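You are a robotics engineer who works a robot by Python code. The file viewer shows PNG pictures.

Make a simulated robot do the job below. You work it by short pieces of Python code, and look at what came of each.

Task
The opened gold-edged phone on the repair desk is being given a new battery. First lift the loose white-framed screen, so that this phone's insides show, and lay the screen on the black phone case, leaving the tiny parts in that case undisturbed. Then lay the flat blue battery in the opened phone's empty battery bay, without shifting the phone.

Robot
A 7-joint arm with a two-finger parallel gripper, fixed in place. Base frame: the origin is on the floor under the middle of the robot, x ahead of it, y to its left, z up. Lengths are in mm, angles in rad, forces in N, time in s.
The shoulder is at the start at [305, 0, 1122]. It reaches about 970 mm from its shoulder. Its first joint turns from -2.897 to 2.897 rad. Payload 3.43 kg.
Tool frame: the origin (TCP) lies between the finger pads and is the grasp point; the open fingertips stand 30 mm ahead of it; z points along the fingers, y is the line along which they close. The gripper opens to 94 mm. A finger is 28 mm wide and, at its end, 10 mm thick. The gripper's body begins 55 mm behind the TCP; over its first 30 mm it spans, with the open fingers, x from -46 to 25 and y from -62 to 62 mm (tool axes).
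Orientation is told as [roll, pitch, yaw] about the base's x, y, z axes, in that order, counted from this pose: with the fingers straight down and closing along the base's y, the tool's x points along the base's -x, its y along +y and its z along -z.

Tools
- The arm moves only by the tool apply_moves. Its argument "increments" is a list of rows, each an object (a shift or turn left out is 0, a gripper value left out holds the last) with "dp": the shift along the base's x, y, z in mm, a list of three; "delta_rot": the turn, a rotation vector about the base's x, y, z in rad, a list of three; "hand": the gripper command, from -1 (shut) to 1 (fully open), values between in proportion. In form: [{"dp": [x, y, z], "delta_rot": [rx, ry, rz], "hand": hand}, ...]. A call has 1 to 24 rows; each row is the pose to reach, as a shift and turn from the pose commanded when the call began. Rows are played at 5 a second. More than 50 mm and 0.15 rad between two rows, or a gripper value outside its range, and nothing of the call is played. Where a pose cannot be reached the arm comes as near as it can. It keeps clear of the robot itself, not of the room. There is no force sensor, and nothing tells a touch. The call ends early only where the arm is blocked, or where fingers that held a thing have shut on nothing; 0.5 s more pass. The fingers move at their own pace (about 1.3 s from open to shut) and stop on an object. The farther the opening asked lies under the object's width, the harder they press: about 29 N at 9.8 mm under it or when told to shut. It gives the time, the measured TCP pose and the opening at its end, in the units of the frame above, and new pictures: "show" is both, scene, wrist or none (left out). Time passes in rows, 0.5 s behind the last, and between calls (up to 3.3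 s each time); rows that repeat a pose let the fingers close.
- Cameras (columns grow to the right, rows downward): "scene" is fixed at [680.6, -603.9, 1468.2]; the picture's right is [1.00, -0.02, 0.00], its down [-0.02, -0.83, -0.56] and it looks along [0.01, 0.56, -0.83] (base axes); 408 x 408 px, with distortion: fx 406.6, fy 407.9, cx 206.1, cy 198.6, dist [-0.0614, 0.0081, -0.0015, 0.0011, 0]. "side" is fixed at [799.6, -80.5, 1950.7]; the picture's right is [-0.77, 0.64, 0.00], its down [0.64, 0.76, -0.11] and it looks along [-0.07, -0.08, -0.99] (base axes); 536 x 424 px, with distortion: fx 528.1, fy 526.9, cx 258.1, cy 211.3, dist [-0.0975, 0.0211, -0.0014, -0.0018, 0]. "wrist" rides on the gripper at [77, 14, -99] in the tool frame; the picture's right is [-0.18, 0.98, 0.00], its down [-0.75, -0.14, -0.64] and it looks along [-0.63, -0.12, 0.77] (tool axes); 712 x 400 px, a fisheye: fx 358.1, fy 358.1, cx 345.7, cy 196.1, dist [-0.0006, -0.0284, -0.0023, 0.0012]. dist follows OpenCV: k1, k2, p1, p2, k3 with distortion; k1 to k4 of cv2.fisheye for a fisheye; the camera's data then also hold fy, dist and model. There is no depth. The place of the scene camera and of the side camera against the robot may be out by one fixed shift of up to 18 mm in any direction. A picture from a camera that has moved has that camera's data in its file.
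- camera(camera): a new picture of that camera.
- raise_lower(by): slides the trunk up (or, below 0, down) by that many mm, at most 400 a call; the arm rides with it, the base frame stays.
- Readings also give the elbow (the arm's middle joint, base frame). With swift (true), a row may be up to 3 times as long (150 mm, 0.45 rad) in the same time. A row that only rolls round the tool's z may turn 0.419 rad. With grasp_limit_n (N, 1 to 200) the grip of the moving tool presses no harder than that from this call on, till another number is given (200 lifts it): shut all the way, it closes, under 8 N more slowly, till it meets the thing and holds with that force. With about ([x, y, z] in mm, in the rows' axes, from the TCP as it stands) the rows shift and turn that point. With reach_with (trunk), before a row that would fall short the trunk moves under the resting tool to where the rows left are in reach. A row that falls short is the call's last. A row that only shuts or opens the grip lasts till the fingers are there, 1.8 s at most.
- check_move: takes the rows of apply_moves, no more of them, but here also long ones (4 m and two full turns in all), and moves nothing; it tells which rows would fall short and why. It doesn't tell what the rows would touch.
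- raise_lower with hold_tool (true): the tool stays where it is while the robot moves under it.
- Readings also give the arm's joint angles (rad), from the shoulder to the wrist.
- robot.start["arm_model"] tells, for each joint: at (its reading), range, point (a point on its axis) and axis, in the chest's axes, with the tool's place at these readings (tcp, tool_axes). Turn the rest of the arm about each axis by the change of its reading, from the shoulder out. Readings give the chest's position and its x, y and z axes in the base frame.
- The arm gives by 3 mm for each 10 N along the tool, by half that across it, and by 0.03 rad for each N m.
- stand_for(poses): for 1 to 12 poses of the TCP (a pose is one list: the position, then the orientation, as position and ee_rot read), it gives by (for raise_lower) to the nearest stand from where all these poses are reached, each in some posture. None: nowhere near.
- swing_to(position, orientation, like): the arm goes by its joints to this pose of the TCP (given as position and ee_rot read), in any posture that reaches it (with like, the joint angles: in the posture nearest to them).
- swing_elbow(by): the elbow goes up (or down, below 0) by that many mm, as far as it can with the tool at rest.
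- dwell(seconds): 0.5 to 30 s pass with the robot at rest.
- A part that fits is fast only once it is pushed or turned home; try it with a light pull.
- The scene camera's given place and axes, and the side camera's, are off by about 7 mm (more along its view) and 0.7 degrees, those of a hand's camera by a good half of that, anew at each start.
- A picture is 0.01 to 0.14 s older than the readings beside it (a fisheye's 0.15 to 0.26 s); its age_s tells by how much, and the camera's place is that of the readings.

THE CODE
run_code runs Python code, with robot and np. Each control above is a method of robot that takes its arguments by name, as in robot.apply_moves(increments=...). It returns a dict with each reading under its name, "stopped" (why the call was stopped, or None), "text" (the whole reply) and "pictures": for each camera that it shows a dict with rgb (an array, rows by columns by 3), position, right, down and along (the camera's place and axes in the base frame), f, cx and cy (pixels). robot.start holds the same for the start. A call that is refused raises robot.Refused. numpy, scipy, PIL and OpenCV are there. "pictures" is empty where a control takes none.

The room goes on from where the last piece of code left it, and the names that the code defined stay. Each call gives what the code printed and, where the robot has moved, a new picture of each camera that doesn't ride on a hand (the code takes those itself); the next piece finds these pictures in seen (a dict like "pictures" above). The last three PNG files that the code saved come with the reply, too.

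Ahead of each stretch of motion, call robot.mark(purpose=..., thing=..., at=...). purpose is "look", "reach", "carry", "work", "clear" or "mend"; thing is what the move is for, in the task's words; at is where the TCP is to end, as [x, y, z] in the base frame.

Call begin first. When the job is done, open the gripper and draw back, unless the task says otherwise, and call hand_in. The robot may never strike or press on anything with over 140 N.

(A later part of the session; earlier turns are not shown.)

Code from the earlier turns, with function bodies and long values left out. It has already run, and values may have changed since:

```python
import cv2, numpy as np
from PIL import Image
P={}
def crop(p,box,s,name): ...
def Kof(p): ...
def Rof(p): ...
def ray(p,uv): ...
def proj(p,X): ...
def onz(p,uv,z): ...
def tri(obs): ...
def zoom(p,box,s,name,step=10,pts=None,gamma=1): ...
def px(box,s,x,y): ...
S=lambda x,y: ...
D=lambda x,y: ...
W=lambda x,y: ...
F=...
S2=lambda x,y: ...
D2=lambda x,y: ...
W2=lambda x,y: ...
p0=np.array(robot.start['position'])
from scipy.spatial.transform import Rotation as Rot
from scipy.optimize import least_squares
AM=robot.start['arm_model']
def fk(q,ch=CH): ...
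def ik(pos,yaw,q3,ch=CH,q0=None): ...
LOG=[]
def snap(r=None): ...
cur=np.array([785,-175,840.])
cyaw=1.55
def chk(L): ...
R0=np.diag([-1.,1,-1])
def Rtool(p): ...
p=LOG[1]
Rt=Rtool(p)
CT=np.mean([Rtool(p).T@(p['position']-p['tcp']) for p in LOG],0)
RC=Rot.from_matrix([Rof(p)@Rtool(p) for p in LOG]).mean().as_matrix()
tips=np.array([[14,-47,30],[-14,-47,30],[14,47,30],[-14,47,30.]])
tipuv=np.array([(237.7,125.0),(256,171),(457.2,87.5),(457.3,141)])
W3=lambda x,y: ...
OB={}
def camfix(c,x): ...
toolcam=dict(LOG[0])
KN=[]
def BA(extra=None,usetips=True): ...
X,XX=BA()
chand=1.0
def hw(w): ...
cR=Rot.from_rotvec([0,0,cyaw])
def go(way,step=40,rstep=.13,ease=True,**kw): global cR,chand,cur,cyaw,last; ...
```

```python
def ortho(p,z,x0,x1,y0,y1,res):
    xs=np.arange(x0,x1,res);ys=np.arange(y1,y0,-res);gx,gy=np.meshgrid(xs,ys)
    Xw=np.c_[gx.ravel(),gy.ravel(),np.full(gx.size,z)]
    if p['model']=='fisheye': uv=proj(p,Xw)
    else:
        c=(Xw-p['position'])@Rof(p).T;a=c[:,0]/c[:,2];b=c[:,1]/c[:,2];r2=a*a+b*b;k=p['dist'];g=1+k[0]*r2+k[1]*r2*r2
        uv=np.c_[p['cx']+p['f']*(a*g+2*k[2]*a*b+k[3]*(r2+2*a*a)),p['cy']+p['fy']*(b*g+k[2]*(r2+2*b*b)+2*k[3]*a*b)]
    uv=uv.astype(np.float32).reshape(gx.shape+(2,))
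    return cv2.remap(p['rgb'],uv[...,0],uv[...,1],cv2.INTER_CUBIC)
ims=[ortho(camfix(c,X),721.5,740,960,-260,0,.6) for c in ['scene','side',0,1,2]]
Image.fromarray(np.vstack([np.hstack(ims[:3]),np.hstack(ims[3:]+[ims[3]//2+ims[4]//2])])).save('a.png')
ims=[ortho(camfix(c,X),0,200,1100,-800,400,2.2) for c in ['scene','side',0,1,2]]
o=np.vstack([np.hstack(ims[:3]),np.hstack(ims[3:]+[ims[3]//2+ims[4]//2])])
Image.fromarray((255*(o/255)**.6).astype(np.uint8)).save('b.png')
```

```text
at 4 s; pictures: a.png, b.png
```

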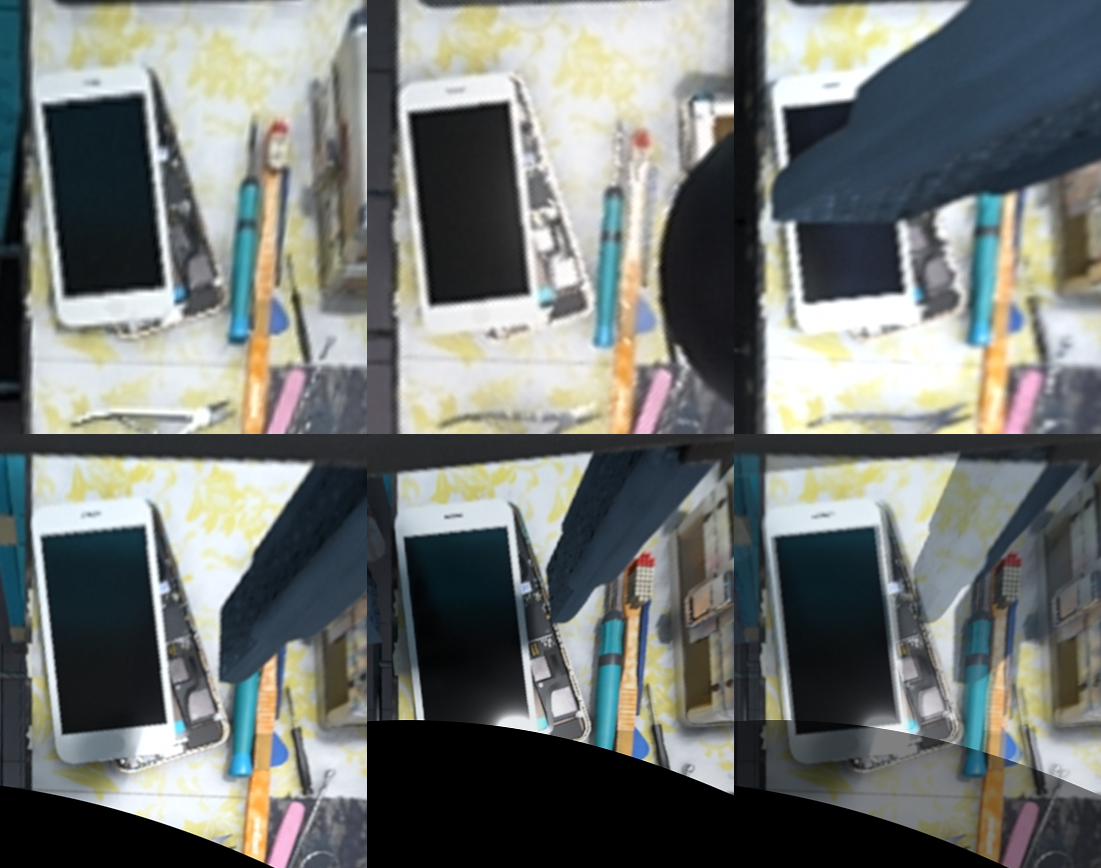

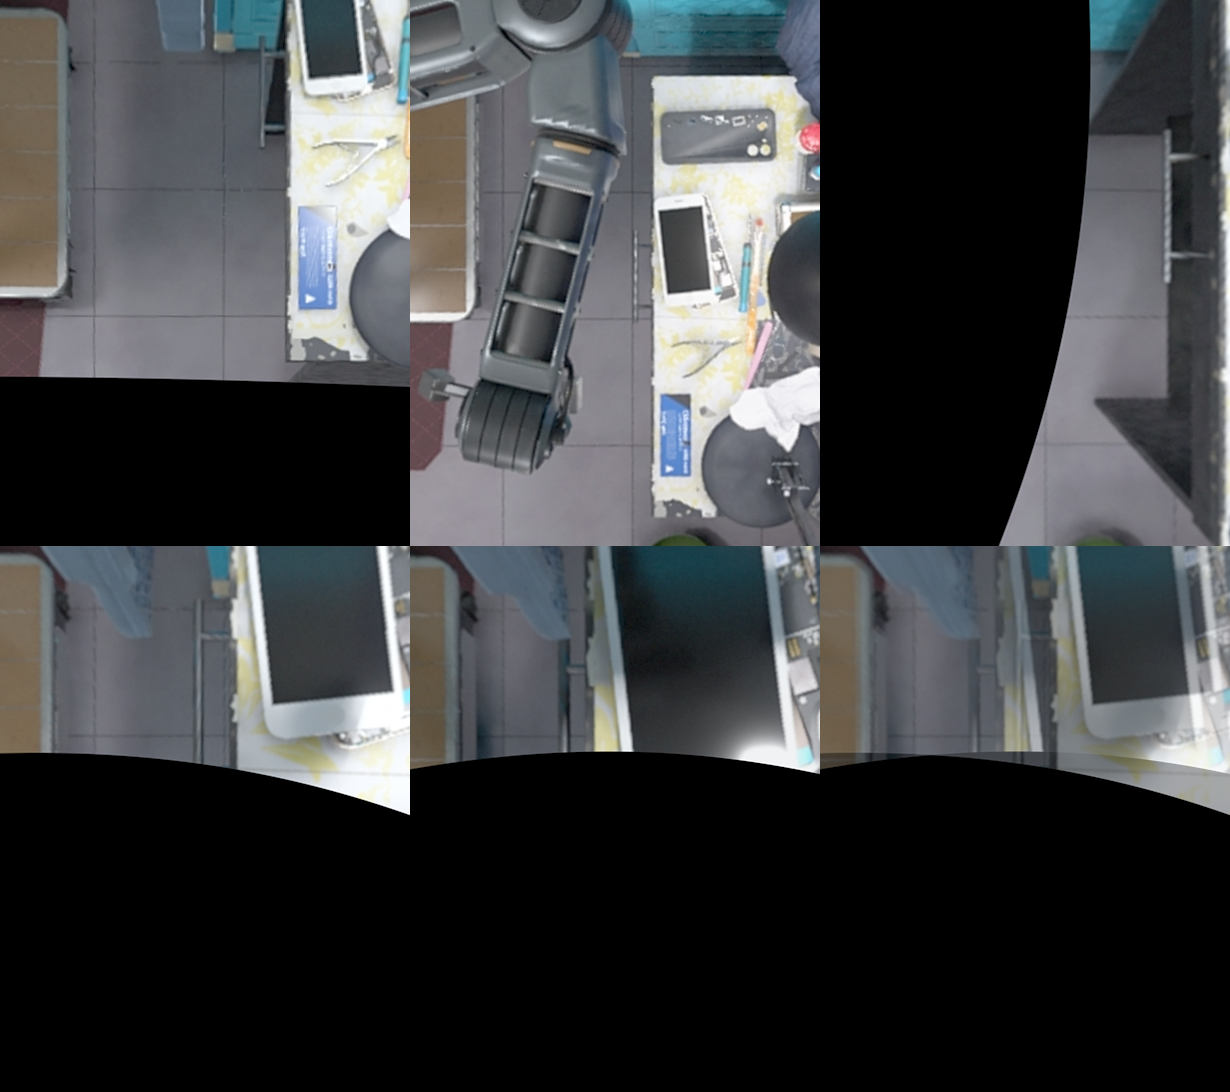

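```python
def proj(p,X):
    X=np.array(X,float).reshape(-1,3); c=(X-p['position'])@Rof(p).T; k=p['dist']
    if p['model']=='fisheye':
        r=np.hypot(c[:,0],c[:,1]); th=np.arctan2(r,c[:,2])
        td=th*(1+k[0]*th**2+k[1]*th**4+k[2]*th**6+k[3]*th**8)
        return np.c_[p['cx']+p['f']*td*c[:,0]/np.maximum(r,1e-9),p['cy']+p['fy']*td*c[:,1]/np.maximum(r,1e-9)]
    a=c[:,0]/c[:,2];b=c[:,1]/c[:,2];r2=a*a+b*b;g=1+k[0]*r2+k[1]*r2*r2
    return np.c_[p['cx']+p['f']*(a*g+2*k[2]*a*b+k[3]*(r2+2*a*a)),p['cy']+p['fy']*(b*g+k[2]*(r2+2*b*b)+2*k[3]*a*b)]
NZ={}
def cam(c,x=None,nz=None):
    x=X if x is None else x; nz=NZ if nz is None else nz
    p=camfix(c,x)
    if not isinstance(c,(str,dict)) and c in nz:
        d=nz[c]; p['position']=p['position']+d[:3]; p['right'],p['down'],p['along']=Rot.from_rotvec(d[3:]).as_matrix()@Rof(p)
    return p
def chan(im,mode):
    im=im.astype(np.float32)+8
    return (im[...,2]/((im[...,0]+im[...,1])/2)) if mode=='y' else im.mean(2)
def gsd(p,A): return np.linalg.norm(p['position']-A)/p['f']
def match(A,ref,c,half,mode,srch=4,res=.3):
    A=np.array(A,float);pr,pc=cam(ref),cam(c);n=int(half/res);m=n+int(srch/res)
    def patch(p,n,other):
        e=n+12; im=chan(ortho(p,A[2],A[0]-e*res,A[0]+(e+.5)*res,A[1]-(e+.5)*res,A[1]+e*res,res),mode)
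        s=np.sqrt(max(gsd(other,A)**2-gsd(p,A)**2,0))*.7/res+.5
        return cv2.GaussianBlur(im,(0,0),s)[12:-12,12:-12]
    sc=cv2.matchTemplate(patch(pc,m,pr),patch(pr,n,pc),cv2.TM_CCOEFF_NORMED)
    j,i=np.unravel_index(sc.argmax(),sc.shape)
    if min(i,j)==0 or max(i,j)>=len(sc)-1: return 0,None,None
    sub=lambda a,b,c:(a-c)/(2*(a-2*b+c))
    d=np.array([i+sub(*sc[j,i-1:i+2])-(m-n),-(j+sub(*sc[j-1:j+2,i])-(m-n)),0])*res
    return sc[j,i],proj(pc,A+d)[0],d
def inimg(c,A,m=8):
    p=cam(c);u=proj(p,A)[0];h,w=p['rgb'].shape[:2]; return m<u[0]<w-m and m<u[1]<(h-m if isinstance(c,str) else 270-.095*u[0]-m)
def addpt(name,A,views,half,mode,thr=.85,**kw):
    views=[v for v in views if inimg(v,A)]
    for i,ref in enumerate(views[:-1]):
        o={}
        for c in views[i+1:]:
            s,u,d=match(A,ref,c,half,mode,**kw)
            if s>thr:o[c]=u
        if o: o[ref]=proj(cam(ref),A)[0];OB[name]=o;return list(o)
deskpts=[(800,-28),(815,-26),(835,-28),(855,-35),(865,-50),(875,-32),(860,-70),(770,-32),(765,-12),(862,-100),(866,-118),(785,-218),(800,-222),(850,-215),(870,-225),(915,-150),(912,-185),(935,-180),(775,-245),(780,-275),(830,-235),(860,-290),(830,-310),(850,-320),(875,-275),(940,30),(930,85),(900,90),(780,85),(765,-172),(790,-455)]
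for a in deskpts: print(a,addpt('_d%d_%d'%a,a+(721.5,),[2,1,0,'scene','side'],9,'y'),end='; ')
# floor joints
def floorpt(c,a):
    res=2.;g=chan(ortho(cam(c),0,a[0]-50,a[0]+51,a[1]-51,a[1]+50,res),'g');out=[]
    for ax in (0,1):
        pr=g.mean(ax);pr=pr-cv2.GaussianBlur(pr[None],(0,0),4)[0];i=15+pr[15:36].argmin()
        out.append((i+(pr[i-1]-pr[i+1])/(2*(pr[i-1]-2*pr[i]+pr[i+1]))-25)*res)
    return np.array([a[0]+out[0],a[1]-out[1],0])
for a,vs in {(407,-16):['scene',1,2],(407,265):['scene',1,2],(691,-16):['scene','side'],(691,-297):['scene','side'],(407,-297):['scene'],(691,-579):['side',0]}.items():
    for c in vs:
        A=floorpt(c,a);print(a,c,A);OB.setdefault('_f%d_%d'%a,{})[c]=proj(cam(c),A)[0]
W4=lambda x,y:px((180,0),4,x,y)
OB['s_farL'][2]=W4(941,748);OB['s_farR'][2]=W4(536,805);OB['spk'][2]=W4(746,822)
for n,u in {'screw':W4(275,223),'shieldA':W4(150,232),'shieldB':W4(242,264),'conn':W4(325,372),'label':W4(410,612),'bits':W4(280,415),'wscrew':W4(68,124),'bluec':W4(228,78),'rimdot':W4(305,513)}.items():
    print(n,addpt(n,onz(cam(2),u,726)[0],[2,1],3.5,'g',thr=.8))
zoom(LOG[2],(220,105,290,185),10,'a.png',gamma=.6)
zoom(LOG[2],(425,70,495,160),10,'b.png',gamma=.6)
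zoom(P['scene'],(160,175,215,230),12,'c.png',gamma=.6)
```

```text
(800, -28) [0, 'scene', 'side', 1]; (815, -26) ['scene', 'side', 0]; (835, -28) ['scene', 'side', 2]; (855, -35) ['scene', 'side', 1]; (865, -50) ['scene', 'side', 1]; (875, -32) ['scene', 'side', 1]; (860, -70) ['scene', 'side', 1]; (770, -32) [1, 0, 'scene', 'side', 2]; (765, -12) ['scene', 'side', 0]; (862, -100) ['scene', 'side', 1]; (866, -118) ['side', 'scene']; (785, -218) ['scene', 0]; (800, -222) ['scene', 'side', 0]; (850, -215) [0, 'scene', 'side', 1]; (870, -225) [0, 'scene', 'side', 1]; (915, -150) [0, 'scene', 1]; (912, -185) ['side', 2]; (935, -180) [0, 'scene', 1]; (775, -245) ['scene', 'side', 0]; (780, -275) ['scene', 'side', 0]; (830, -235) ['scene', 'side', 0]; (860, -290) ['scene', 'side', 0]; (830, -310) ['scene', 'side', 0]; (850, -320) ['scene', 'side', 0]; (875, -275) ['scene', 'side', 0]; (940, 30) ['side', 'scene']; (930, 85) ['scene', 'side', 0]; (900, 90) ['scene', 'side', 0]; (780, 85) ['scene', 'side', 0]; (765, -172) [0, 'scene', 'side', 1]; (790, -455) ['side', 'scene']; (407, -16) scene [406.14 -14.74   0.  ]
(407, -16) 1 [407.19 -16.88   0.  ]
(407, -16) 2 [404.31 -18.24   0.  ]
(407, 265) scene [406.57 263.5    0.  ]
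(407, 265) 1 [406.79 262.49   0.  ]
(407, 265) 2 [403.39 260.21   0.  ]
(691, -16) scene [691.48 -16.62   0.  ]
(691, -16) side [688.3 -22.3   0. ]
(691, -297) scene [ 691.01 -294.62    0.  ]
(691, -297) side [ 688.91 -300.62    0.  ]
(407, -297) scene [ 406.04 -294.5     0.  ]
(691, -579) side [ 688.58 -579.32    0.  ]
(691, -579) 0 [ 695.24 -576.22    0.  ]
screw [1, 2]
shieldA [1, 2]
shieldB [1, 2]
conn None
label [1, 2]
bits [1, 2]
wscrew [1, 2]
bluec [1, 2]
rimdot None
at 4 s; pictures: a.png, b.png, c.png
```

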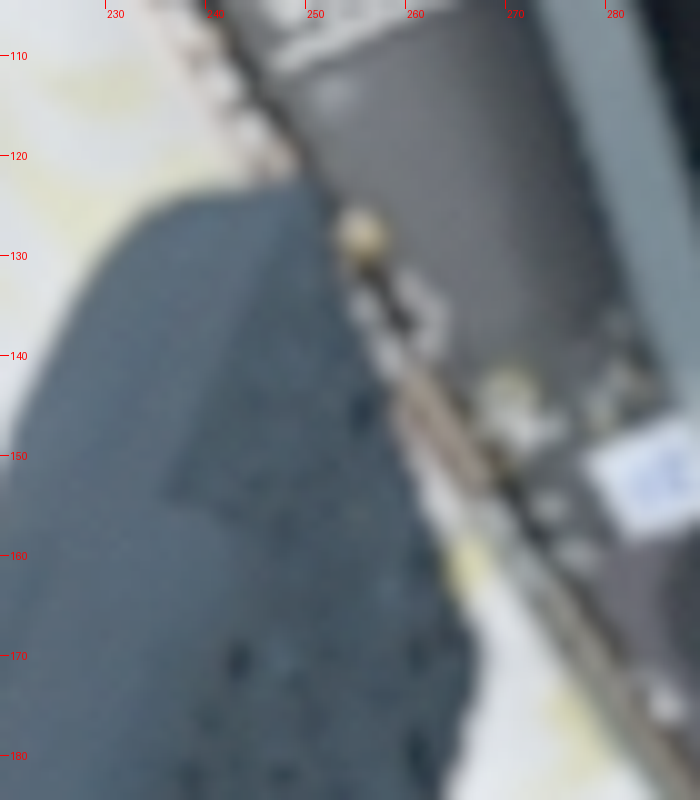

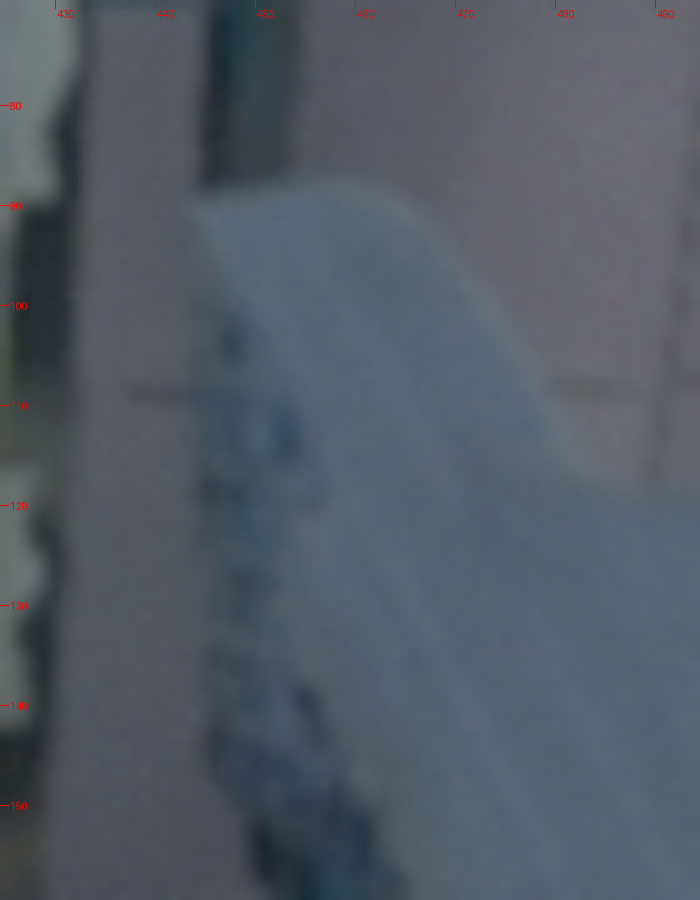

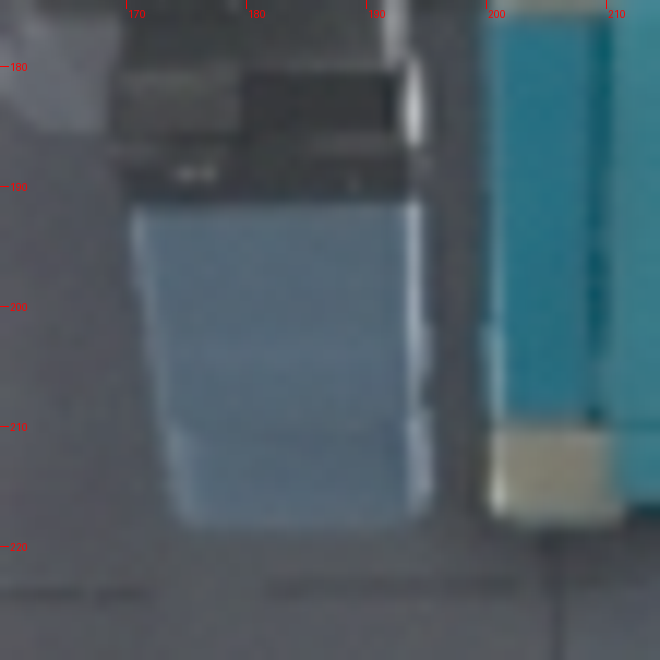

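```python
TIPS=[(94,tipuv),(82.1,np.array([(249.8,121.8),(267.8,169.5),(443.5,88.7),(445,143)]))]
for k in ('_d912_-185',): OB.pop(k,None)
from scipy.sparse import lil_matrix
def BA2(tipsd=.3,show=True,groups={}):
    keys=[k for k in OB if len(OB[k])>=2]
    X0=np.array([tri([(cam(c),u) for c,u in OB[k].items()])[0] for k in keys])
    cams=list({c for k in keys for c in OB[k]}); wc=sorted(c for c in cams if not isinstance(c,str))
    idx={c:[i for i,k in enumerate(keys) if c in OB[k]] for c in cams}
    uv={c:np.array([OB[keys[i]][c] for i in idx[c]]) for c in cams}
    di=[i for i,k in enumerate(keys) if k.startswith('_d') or k=='spot'];fi=[i for i,k in enumerate(keys) if k.startswith('_f')]
    gi=[([i for i,k in enumerate(keys) if k.startswith(g)],s) for g,s in groups.items()]
    X0[fi,2]=0
    n0=24+6*len(wc)
    def f(v):
        x=v[:24];nz=dict(zip(wc,v[24:n0].reshape(-1,6)));Y=v[n0:].reshape(-1,3)
        r=[x[:3]/3,x[3:6]/.005,x[6:9]/5,x[9:12]/.008,x[12:15]/5,x[15:18]/.008,x[18:21]/9,x[21:22]/1.,x[22:23]/tipsd]
        for c in wc: r+= [nz[c][:3]/.45,nz[c][3:]/.002]
        for c in cams: r.append((proj(cam(c,x,nz),Y[idx[c]])-uv[c]).ravel()/(.3 if isinstance(c,str) else .4))
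        for w,u in TIPS:
            t=tips.copy();t[:,0]*=(14+x[21])/14;t[:,1]*=w/94;t[:,2]+=x[22]
            r.append(((proj(camfix(toolcam,x),t)-u)/np.array([[.7,.7],[.7,2],[.7,.7],[.7,2]])).ravel())
        r+=[(Y[di,2]-x[23])/.15,Y[fi,2]/1.]
        for g,s in gi: r.append((Y[g,2]-Y[g,2].mean())/s)
        return np.concatenate(r)
    s=least_squares(f,np.r_[X[:22],0,721.5,np.zeros(6*len(wc)),X0.ravel()],x_scale='jac',loss='soft_l1',f_scale=1.5,max_nfev=60)
    sd=np.sqrt(np.diag(np.linalg.inv(s.jac.T@s.jac)))
    print('cost',s.cost,len(s.fun)-len(s.x)); x=s.x[:24]
    print('wrist',x[:3],sd[:3],x[3:6]*1000,'tipw,tipz,desk',x[21:],sd[21:24])
    nz=dict(zip(wc,s.x[24:n0].reshape(-1,6)))
    for c in wc: print(c,nz[c][:3],nz[c][3:]*1000)
    XX=dict(zip(keys,s.x[n0:].reshape(-1,3)))
    if show:
      for k,e in zip(keys,sd[n0:].reshape(-1,3)):
        if not k.startswith('_'): print(k,XX[k],e)
    return x,nz,XX
BA2(10,False)
X,NZ,XX=BA2()
print(proj(cam('scene'),p0+np.array([[-14,-55,-30],[14,-55,-30],[14,-57,-27]])))
```

```text
cost 54.14243619247771 227
wrist [-2.6  -2.05 -1.37] [0.41 0.4  2.68] [ 8.22 -3.41  1.36] tipw,tipz,desk [ -0.77   3.47 713.8 ] [0.26 2.68 2.57]
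0 [-0.32  0.21 -0.13] [-2.74 -1.1   3.27]
1 [-0.35  0.3  -0.43] [-0.14 -0.51 -0.48]
2 [ 1.41 -0.68  0.79] [1.77 1.3  0.06]
cost 54.84588424720068 227
wrist [-2.67 -2.02 -4.77] [0.41 0.4  0.52] [ 7.88 -3.17  1.44] tipw,tipz,desk [ -0.77   0.03 716.87] [0.26 0.3  1.  ]
0 [-0.34  0.2  -0.1 ] [-2.68 -1.27  3.23]
1 [-0.33  0.31 -0.48] [-0.26 -0.42 -0.44]
2 [ 1.43 -0.69  0.7 ] [1.73 1.5  0.07]
s_farL [763.65 -64.62 724.92] [0.72 0.86 1.11]
s_farR [825.05 -57.69 724.53] [0.77 1.07 1.3 ]
s_nearL [ 776.31 -181.92  726.93] [0.64 0.66 1.43]
s_nearR [ 838.27 -174.53  724.16] [0.77 0.73 1.47]
hole1 [895.36  19.88 717.69] [1.12 1.25 1.56]
hole2 [913.32  20.09 718.13] [1.12 1.31 1.85]
gold [908.46  52.93 719.18] [1.16 1.3  1.48]
spk [793.32 -51.6  724.48] [0.74 0.92 1.13]
blue [ 846.82 -175.71  721.14] [0.8  0.74 1.5 ]
band [ 885.76 -138.44  725.79] [0.98 0.91 1.9 ]
b_farL [ 767.04 -320.37  719.37] [0.84 0.68 1.45]
b_farR [ 809.46 -320.19  719.72] [0.92 0.71 1.5 ]
b_nearL [ 767.43 -435.84  718.06] [1.06 0.87 2.08]
b_nearR [ 810.2  -435.58  718.87] [1.12 0.88 2.11]
spot [ 827.08 -344.49  716.87] [0.91 0.74 1.01]
pl1 [ 782.67 -254.19  718.33] [0.81 0.67 1.51]
pl2 [ 797.86 -297.13  718.56] [0.87 0.69 1.5 ]
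bconn [ 804.42 -388.49  720.1 ] [0.99 0.77 1.42]
beige0 [688.81 262.61  76.36] [ 2.45 10.95 17.85]
beige1 [688.97 289.66 320.83] [ 2.13  8.6  10.45]
screw [ 847.94 -148.85  714.81] [1.3  1.39 3.44]
shieldA [ 865.38 -149.94  713.23] [1.62 1.42 3.59]
shieldB [ 853.9  -143.44  713.29] [1.46 1.55 3.68]
label [839.68 -90.15 718.12] [2.06 4.73 6.99]
bits [ 852.61 -121.88  715.44] [1.72 2.35 4.56]
wscrew [ 872.92 -167.01  713.99] [1.6  1.1  3.23]
bluec [ 850.04 -169.15  715.9 ] [1.22 1.01 3.01]
[[174.2  216.7 ]
 [194.34 216.28]
 [194.29 216.39]]
at 4 s; pictures: none, as the robot has not moved
```

```python
c=robot.camera(camera='wrist');print(c['text']);p=c['pictures']['wrist'];print(p['position'],LOG[2]['position'])
g=lambda a:a[20:230,250:440].mean(2).astype(np.float32)
print(cv2.phaseCorrelate(g(LOG[2]['rgb']),g(p['rgb'])))
sc=np.mean([XX[k] for k in('s_farL','s_farR','s_nearL','s_nearR')],0);d=XX['s_farL']+XX['s_farR']-XX['s_nearL']-XX['s_nearR'];print(sc,np.arctan2(d[1],d[0]))
go([([800.9,-120,761],1.679,None)],step=10)
snap(last)
zoom(LOG[-1],(160,0,500,250),4,'a.png')
```

```text
taken
[ 792.2 -201.8  882. ] [ 792.2 -201.8  882. ]
((-0.005531706625546917, -0.017589467218598998), 0.9920317414734099)
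[ 800.82 -119.69  725.14] 1.6808850657004248
clock: 5.0
position: [800.1, -120.3, 760.8]
ee_rot: [0.001, -0.006, 1.678]
gripper_width: 82.1
joint angles: [-0.653, 1.197, 1.642, 1.819, 1.951, 1.599, 0.29]
elbow: [627.1, 196.3, 971.0]
joints allow a turn about the tool's z of: [2.443, -3.491]
trunk travel left (down, up): [-237.0, 253.0]
chest position: [309.5, -2.4, 1122.6]
chest axes: [[1.0, 0.0001, -0.0035], [-0.0001, 1.0, 0.0025], [0.0035, -0.0025, 1.0]]
at 5 s; pictures: scene, side, w.png, a.png
```

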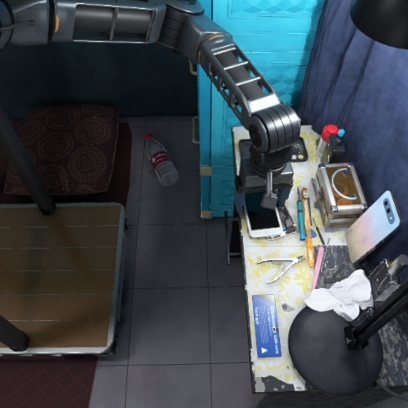

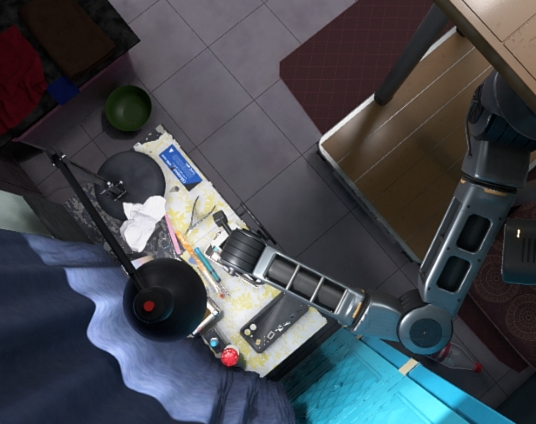

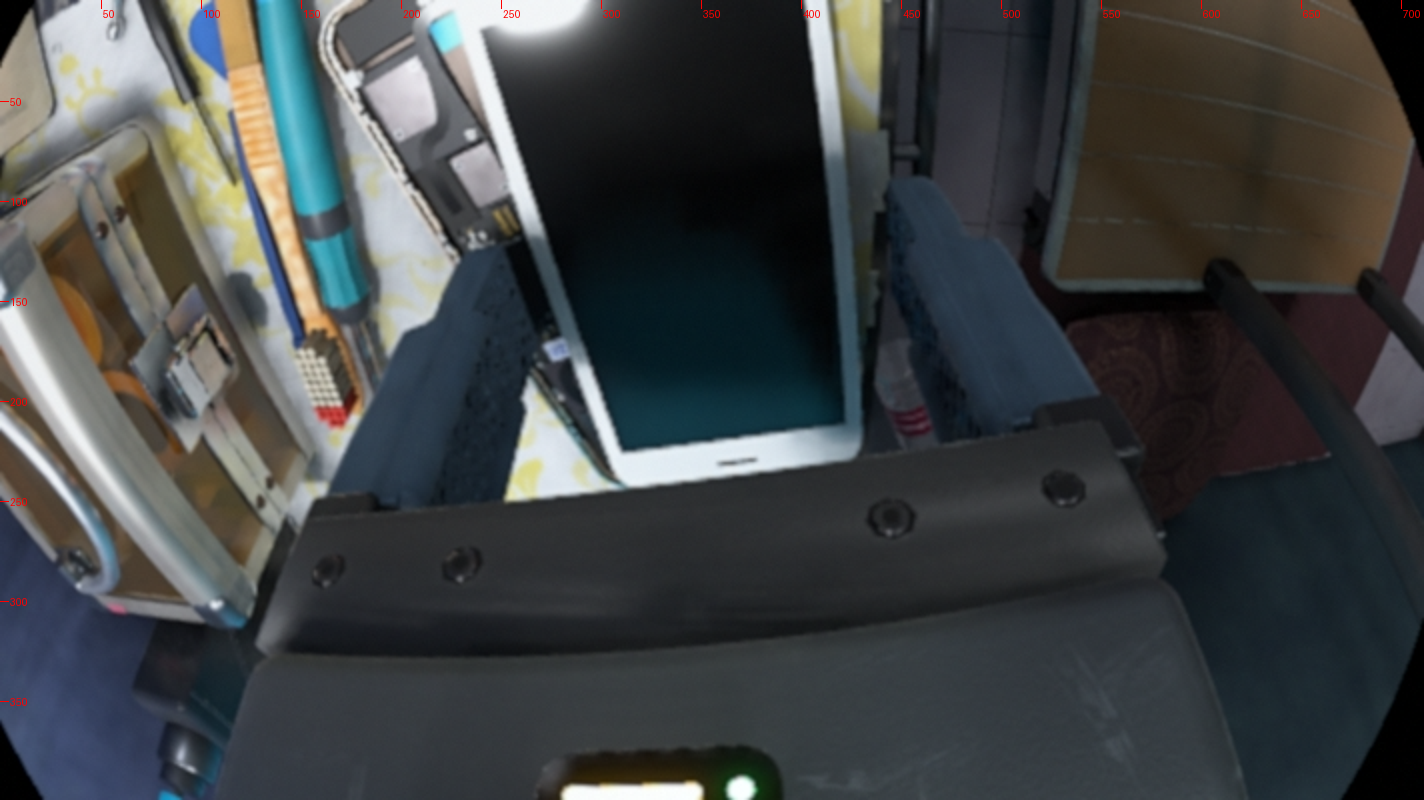

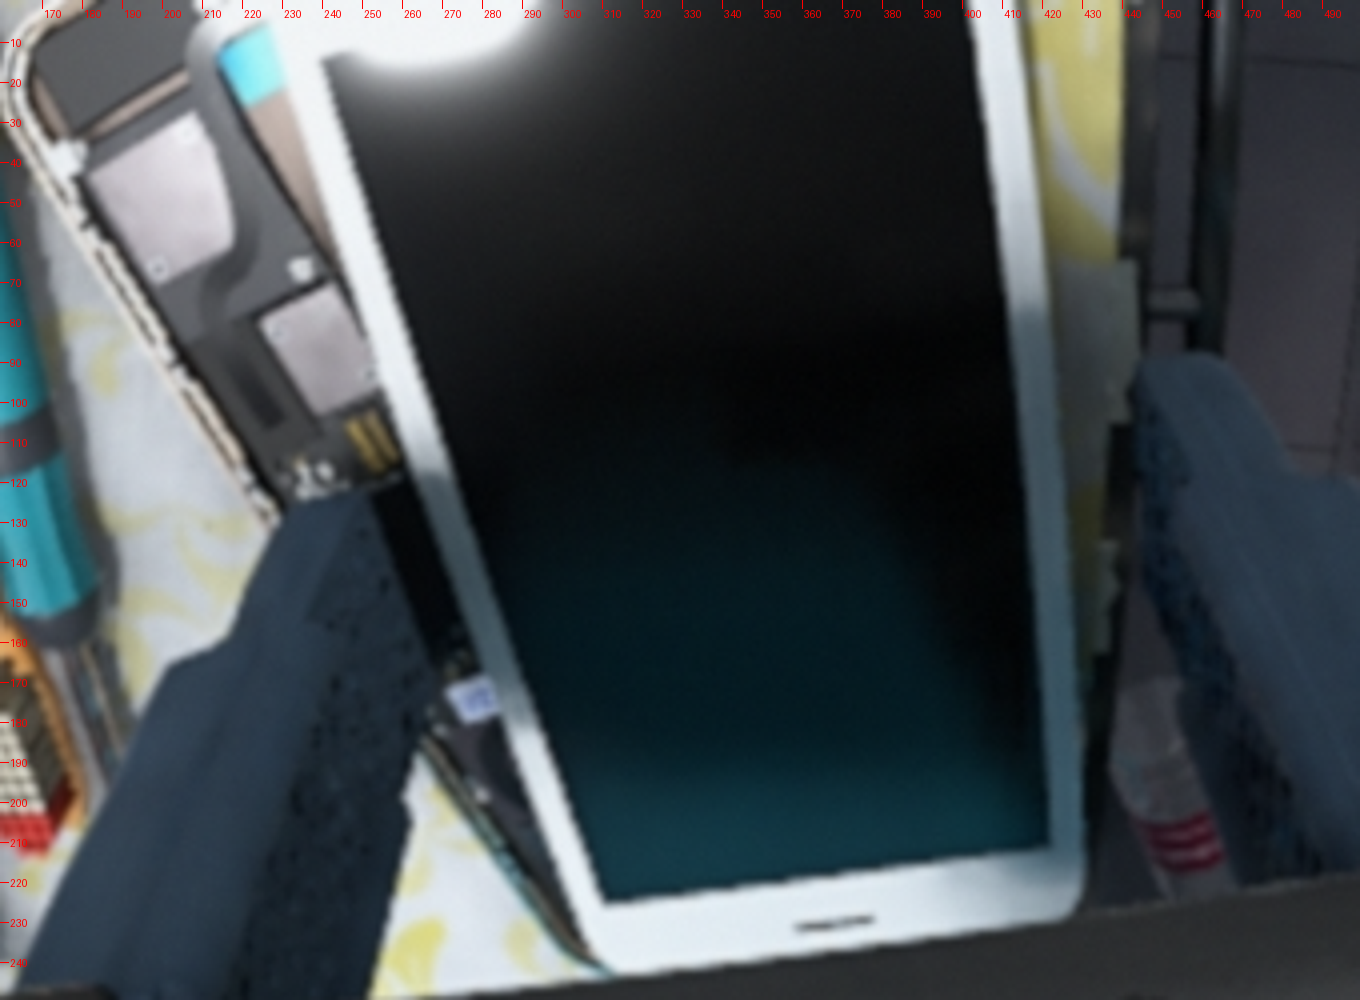

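```python
W5=lambda x,y:px((160,0),4,x,y)
OB['s_farL'][3]=W5(1050,846);OB['s_farR'][3]=W5(604,906);OB['spk'][3]=W5(835,923);OB['s_nearR'][3]=W5(321,59)
for n,u in {'screw':W5(302,269),'shieldA':W5(160,275),'shieldB':W5(268,325),'conn':W5(365,440),'label':W5(462,698),'wscrew':W5(68,157),'bluec':W5(243,100),'shieldC':W5(190,120),'rimc':W5(25,50)}.items():
    OB.pop(n,None);print(n,addpt(n,onz(cam(3),u,721)[0],[3,2,1]+([0] if n in('shieldA','shieldC','wscrew','shieldB') else []),3.5,'g',thr=.85))
OB.pop('bits')
for u in [(430,42),(184,90),(200,130),(43,50),(264,238),(100,85)]:
    A=onz(cam(3),u,X[23])[0];print(u,A,addpt('_d3%d_%d'%u,A,[3,2,1],3.2,'y',thr=.8))
X,NZ,XX=BA2(groups={'s_':.3})
def edges(p,z,cen,ang,s_list,t0,t1):
    e=np.array([np.cos(ang),np.sin(ang),0]);n=np.array([np.sin(ang),-np.cos(ang),0]);ts=np.arange(t0,t1,.25)
    for s in s_list:
        pts=np.array([cen[0],cen[1],z])+e*s+ts[:,None]*n;uv=proj(p,pts).astype(np.float32)
        v=cv2.remap(p['rgb'],uv[None,:,0],uv[None,:,1],cv2.INTER_CUBIC)[0].mean(1);g=np.gradient(v)
        print(s,'up',ts[g.argmax()],'down',ts[g.argmin()],end=' | ')
    print()
sc=np.mean([XX[k] for k in('s_farL','s_farR','s_nearL','s_nearR')],0);print(sc)
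edges(cam(3),sc[2],sc,1.68,[-20,0,15,40],26,37)
edges(cam(3),sc[2],sc,1.68,[-20,0,15,40],-37,-26)
ims=[ortho(cam(c),sc[2]-1.5,750,890,-215,-30,.3) for c in [0,1,3]]
Image.fromarray(np.hstack(ims)).save('a.png')
```

```text
screw [2, 1, 3]
shieldA [2, 1, 3]
shieldB [2, 1, 0, 3]
conn [1, 2]
label [2, 1, 3]
wscrew [2, 1, 0, 3]
bluec [2, 1, 3]
shieldC [2, 1, 3]
rimc [1, 3]
(430, 42) [ 761.07 -153.48  716.87] [2, 1, 3]
(184, 90) [ 872.86 -142.52  716.87] [2, 3]
(200, 130) [ 871.04 -120.07  716.87] [2, 3]
(43, 50) [ 955.96 -187.06  716.87] [2, 1, 3]
(264, 238) [855.26 -41.7  716.87] [1, 2]
(100, 85) [ 921.18 -155.53  716.87] [2, 1, 3]
cost 71.99945308797209 277
wrist [-2.46 -2.22 -4.83] [0.42 0.4  0.53] [ 8.27 -4.74  2.23] tipw,tipz,desk [ -0.71   0.03 715.64] [0.26 0.3  0.87]
0 [-0.5   0.29 -0.17] [-4.54 -1.57  4.24]
1 [-0.58  0.83 -1.38] [ 0.19 -1.72 -0.08]
2 [ 0.36 -0.97  1.16] [ 1.23  2.9  -2.59]
3 [ 0.89 -0.26  0.21] [-0.06  0.35  2.21]
s_farL [762.66 -63.7  723.84] [0.56 0.73 0.9 ]
s_farR [824.37 -57.01 723.76] [0.59 0.8  0.93]
s_nearL [ 775.94 -180.71  723.96] [0.56 0.55 0.95]
s_nearR [ 837.6  -174.03  723.79] [0.57 0.54 0.94]
hole1 [894.57  21.37 716.42] [0.99 1.14 1.49]
hole2 [912.58  21.58 716.9 ] [0.98 1.19 1.78]
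gold [907.63  54.53 717.91] [1.02 1.16 1.39]
spk [792.46 -50.49 723.19] [0.57 0.82 0.98]
blue [ 846.42 -174.79  719.84] [0.7  0.68 1.41]
band [ 885.3  -137.33  724.52] [0.87 0.84 1.83]
b_farL [ 766.74 -319.95  718.19] [0.82 0.66 1.37]
b_farR [ 809.23 -319.66  718.5 ] [0.89 0.68 1.42]
b_nearL [ 767.37 -435.61  716.95] [1.09 0.86 2.03]
b_nearR [ 810.2  -435.26  717.71] [1.14 0.86 2.06]
spot [ 826.92 -343.96  715.64] [0.9  0.71 0.88]
pl1 [ 782.26 -253.59  717.11] [0.76 0.64 1.43]
pl2 [ 797.56 -296.58  717.35] [0.84 0.67 1.42]
bconn [ 804.32 -388.1   718.91] [0.99 0.74 1.33]
beige0 [686.46 262.52  78.13] [ 2.32 10.91 17.74]
beige1 [686.77 290.06 321.24] [ 2.01  8.62 10.45]
screw [ 845.62 -150.47  719.26] [0.95 0.97 2.49]
shieldA [ 861.85 -152.77  720.01] [1.11 0.92 2.34]
shieldB [ 850.47 -145.03  720.63] [0.81 0.82 1.82]
conn [ 840.38 -129.83  720.81] [1.09 1.61 3.36]
label [837.69 -92.96 721.55] [1.21 2.69 3.85]
wscrew [ 869.04 -168.68  720.36] [0.93 0.67 1.71]
bluec [ 848.7  -170.34  718.04] [0.88 0.7  2.14]
shieldC [ 855.31 -168.99  717.07] [0.92 0.7  2.07]
rimc [ 871.65 -181.76  719.69] [1.17 0.66 2.11]
[ 800.14 -118.86  723.84]
-20 up 31.0 down 35.5 | 0 up 31.0 down 35.5 | 15 up 31.0 down 35.5 | 40 up 30.75 down 35.5 | 
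-20 up -35.5 down -31.25 | 0 up -35.75 down -31.0 | 15 up -35.5 down -31.5 | 40 up -36.75 down -31.0 |
at 5 s; pictures: a.png
```

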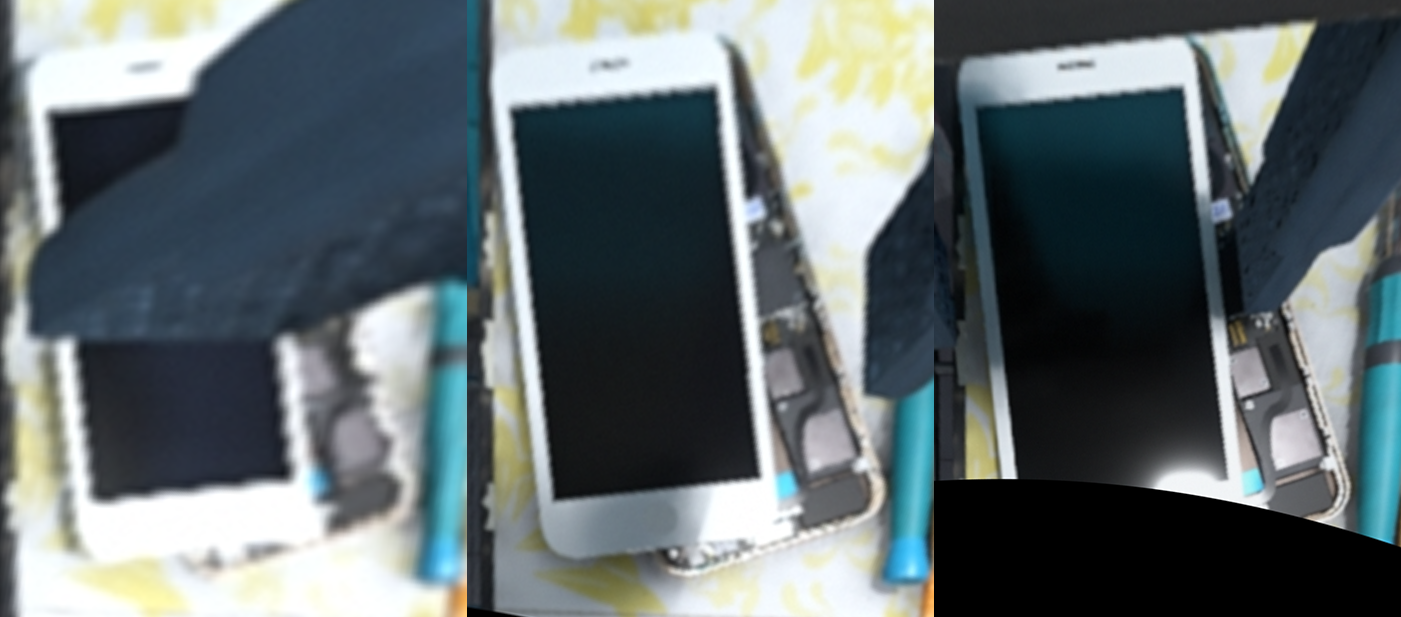

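```python
go([([800.2,-118.6,754],1.679,77),([800.2,-118.6,751],1.679,77)],step=4,grasp_limit_n=12)
snap(last)
zoom(LOG[-1],(160,0,500,250),4,'a.png',gamma=.6)
def relmove(i,j,regions):
    a,b=[cv2.cvtColor(LOG[k]['rgb'],cv2.COLOR_RGB2GRAY) for k in(i,j)];pa=cam(i);pb=cam(j)
    def nrm(a):
        a=np.log(a.astype(np.float32)+10);return np.clip(128+110*(a-cv2.GaussianBlur(a,(0,0),5)),0,255).astype(np.uint8)
    a,b=nrm(a),nrm(b);U=[];Y=[]
    for (x0,y0,x1,y1),z in regions:
        m=np.zeros_like(a);m[y0:y1,x0:x1]=255;u=cv2.goodFeaturesToTrack(a,25,.05,6,mask=m,blockSize=7).reshape(-1,2);U.append(u);Y.append(onz(pa,u,z))
    U=np.vstack(U);Y=np.vstack(Y)
    V,st,_=cv2.calcOpticalFlowPyrLK(a,b,U,proj(pb,Y).astype(np.float32),winSize=(13,13),maxLevel=1,flags=cv2.OPTFLOW_USE_INITIAL_FLOW);ok=st.ravel()>0
    def f(d): return (proj(cam(j,X,{j:d}),Y[ok])-V[ok]).ravel()
    s=least_squares(f,np.zeros(6),x_scale=[1,1,1,.005,.005,.005],loss='cauchy',f_scale=.2);NZ[j]=s.x
    print('n',ok.sum(),'med',np.median(abs(s.fun)),'corr',s.x[:3],s.x[3:]*1000)
    for k in(i,j): print(k,*truepose(k))
def truepose(k):
    p=cam(k);t=camfix(toolcam,X);Rt=Rof(p).T@Rof(t);return p['position']-Rt@t['position'],Rot.from_matrix(Rt@R0).as_euler('xyz')*1000
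REG=[((165,10,240,100),720.3),((25,25,60,65),715.6),((100,45,120,95),716.5),((355,215,425,232),723.8),((520,10,680,150),150),((475,8,515,85),0)]
relmove(3,4,REG)
```

```text
clock: 5.8
position: [800.5, -118.0, 753.6]
ee_rot: [-0.001, 0.005, 1.675]
gripper_width: 77.6
joint angles: [-0.665, 1.187, 1.651, 1.819, 1.965, 1.581, 0.298]
elbow: [621.0, 203.1, 966.4]
joints allow a turn about the tool's z of: [2.618, -3.491]
trunk travel left (down, up): [-237.0, 253.0]
chest position: [309.4, -2.4, 1122.9]
chest axes: [[1.0, 0.0, -0.0034], [0.0, 1.0, 0.0025], [0.0034, -0.0025, 1.0]]
n 62 med 0.10450639783059046 corr [ 1.68 -0.01 -1.06] [ 1.4  -3.05 -1.84]
3 [ 798.51 -119.79  760.52] [   1.17   -4.6  1677.3 ]
4 [ 798.37 -117.78  753.16] [   2.46    3.98 1676.88]
at 6 s; pictures: scene, side, w.png, a.png
```

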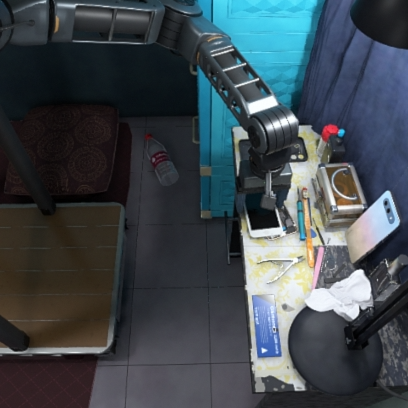

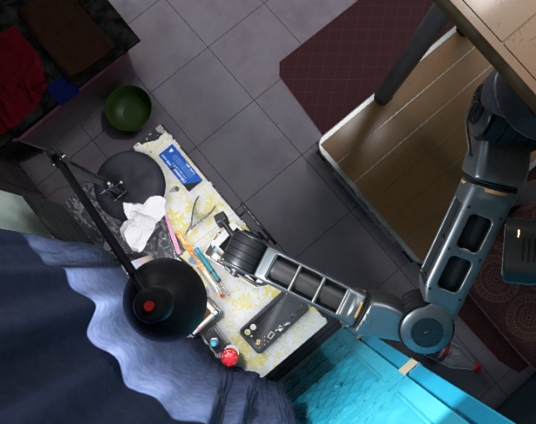

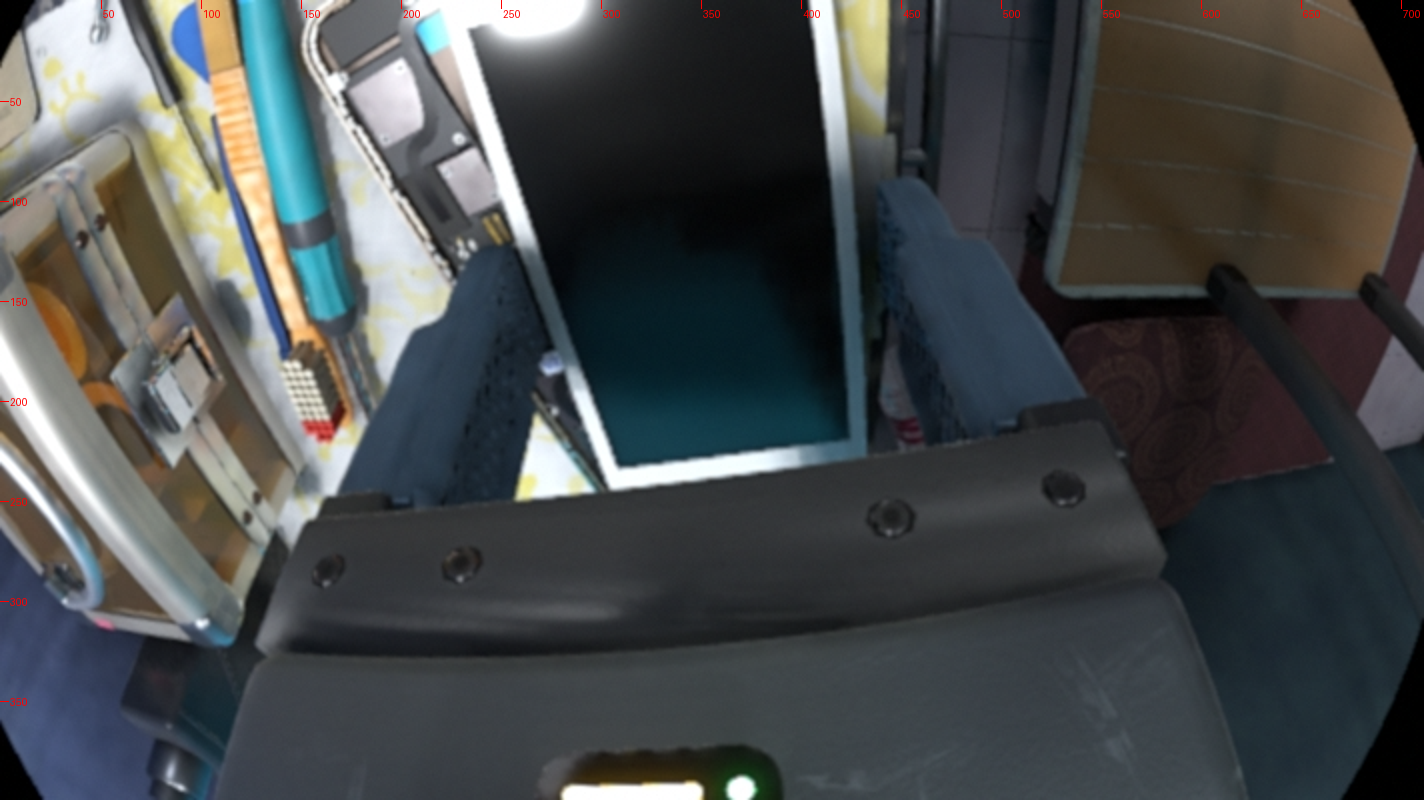

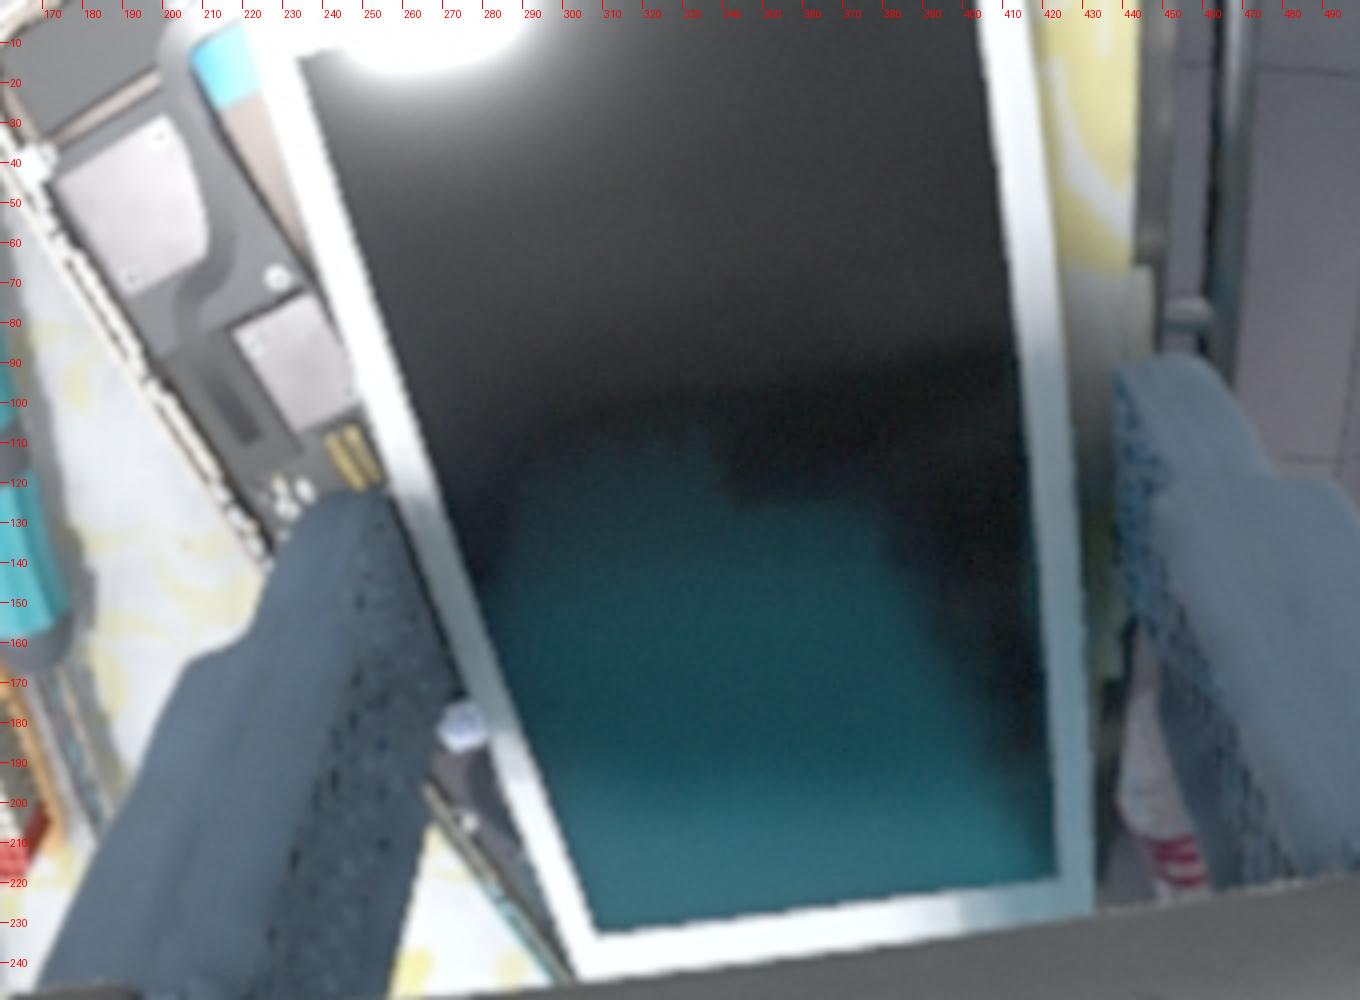

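```python
QS=[AM['at'],[-0.527, 1.23, 1.478, 1.88, 1.873, 1.754, 0.288],[-0.648, 1.222, 1.606, 1.843, 1.918, 1.634, 0.274],[-0.653, 1.197, 1.642, 1.819, 1.951, 1.599, 0.29],[-0.665, 1.187, 1.651, 1.819, 1.965, 1.581, 0.298]]
CA=np.array(robot.start['chest axes']).T
for q,p in zip(QS,LOG):
    t,R,_=fk(q,np.zeros(3));Rt=Rof(p).T@RC
    Rk=CA@R@np.array(AM['tool_axes']).T
    print('fk',CA@t+[309.4,-2.4,1122.8],Rot.from_matrix(Rk@R0).as_euler('xyz')*1000,'read',p['tcp'],p['rpy']*1000,'fromcam',p['position']-Rt@np.array([77,14,-99]),Rot.from_matrix(Rt@R0).as_euler('xyz')*1000)
c=robot.camera(camera='wrist');p=c['pictures']['wrist'];print(p['position'],LOG[4]['position'])
print(cv2.phaseCorrelate(g(LOG[4]['rgb']),g(p['rgb'])))
zoom(p,(205,95,305,205),10,'a.png',gamma=.6)
zoom(seen['scene'],(225,160,315,245),10,'b.png',gamma=.6)
```

```text
fk [ 648.39 -246.81 1014.96] [-1.3 -2.4 -0.2] read [ 650.4 -248.6 1015.1] [2. 1. 1.] fromcam [ 649.11 -248.83 1014.33] [ 2.03  1.82 -0.46]
fk [ 782.15 -173.86  839.63] [  -1.48    2.46 1544.78] read [ 784.7 -175.3  840.4] [   3.    1. 1545.] fromcam [ 784.18 -177.37  839.64] [   2.97    0.18 1546.46]
fk [ 797.38 -120.23  785.48] [  -0.79   -3.47 1676.72] read [ 800.2 -122.6  786.3] [   1.   -6. 1678.] fromcam [ 797.49 -123.5   783.17] [   3.31   -2.85 1678.54]
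fk [ 797.67 -118.73  761.17] [  -0.03   -2.81 1676.78] read [ 800.1 -120.3  760.8] [   1.   -6. 1678.] fromcam [ 797.62 -121.2   759.54] [   2.84   -4.95 1675.85]
fk [ 798.04 -116.56  754.72] [  -5.77    8.46 1677.72] read [ 800.5 -118.   753.6] [  -1.    5. 1675.] fromcam [ 797.15 -119.64  753.35] [  -0.74    5.98 1676.3 ]
[ 791.2 -197.1  852.8] [ 791.2 -197.1  852.8]
((0.009542220680600622, 0.0019444413920126635), 0.9735349769945498)
at 6 s; pictures: a.png, b.png
```

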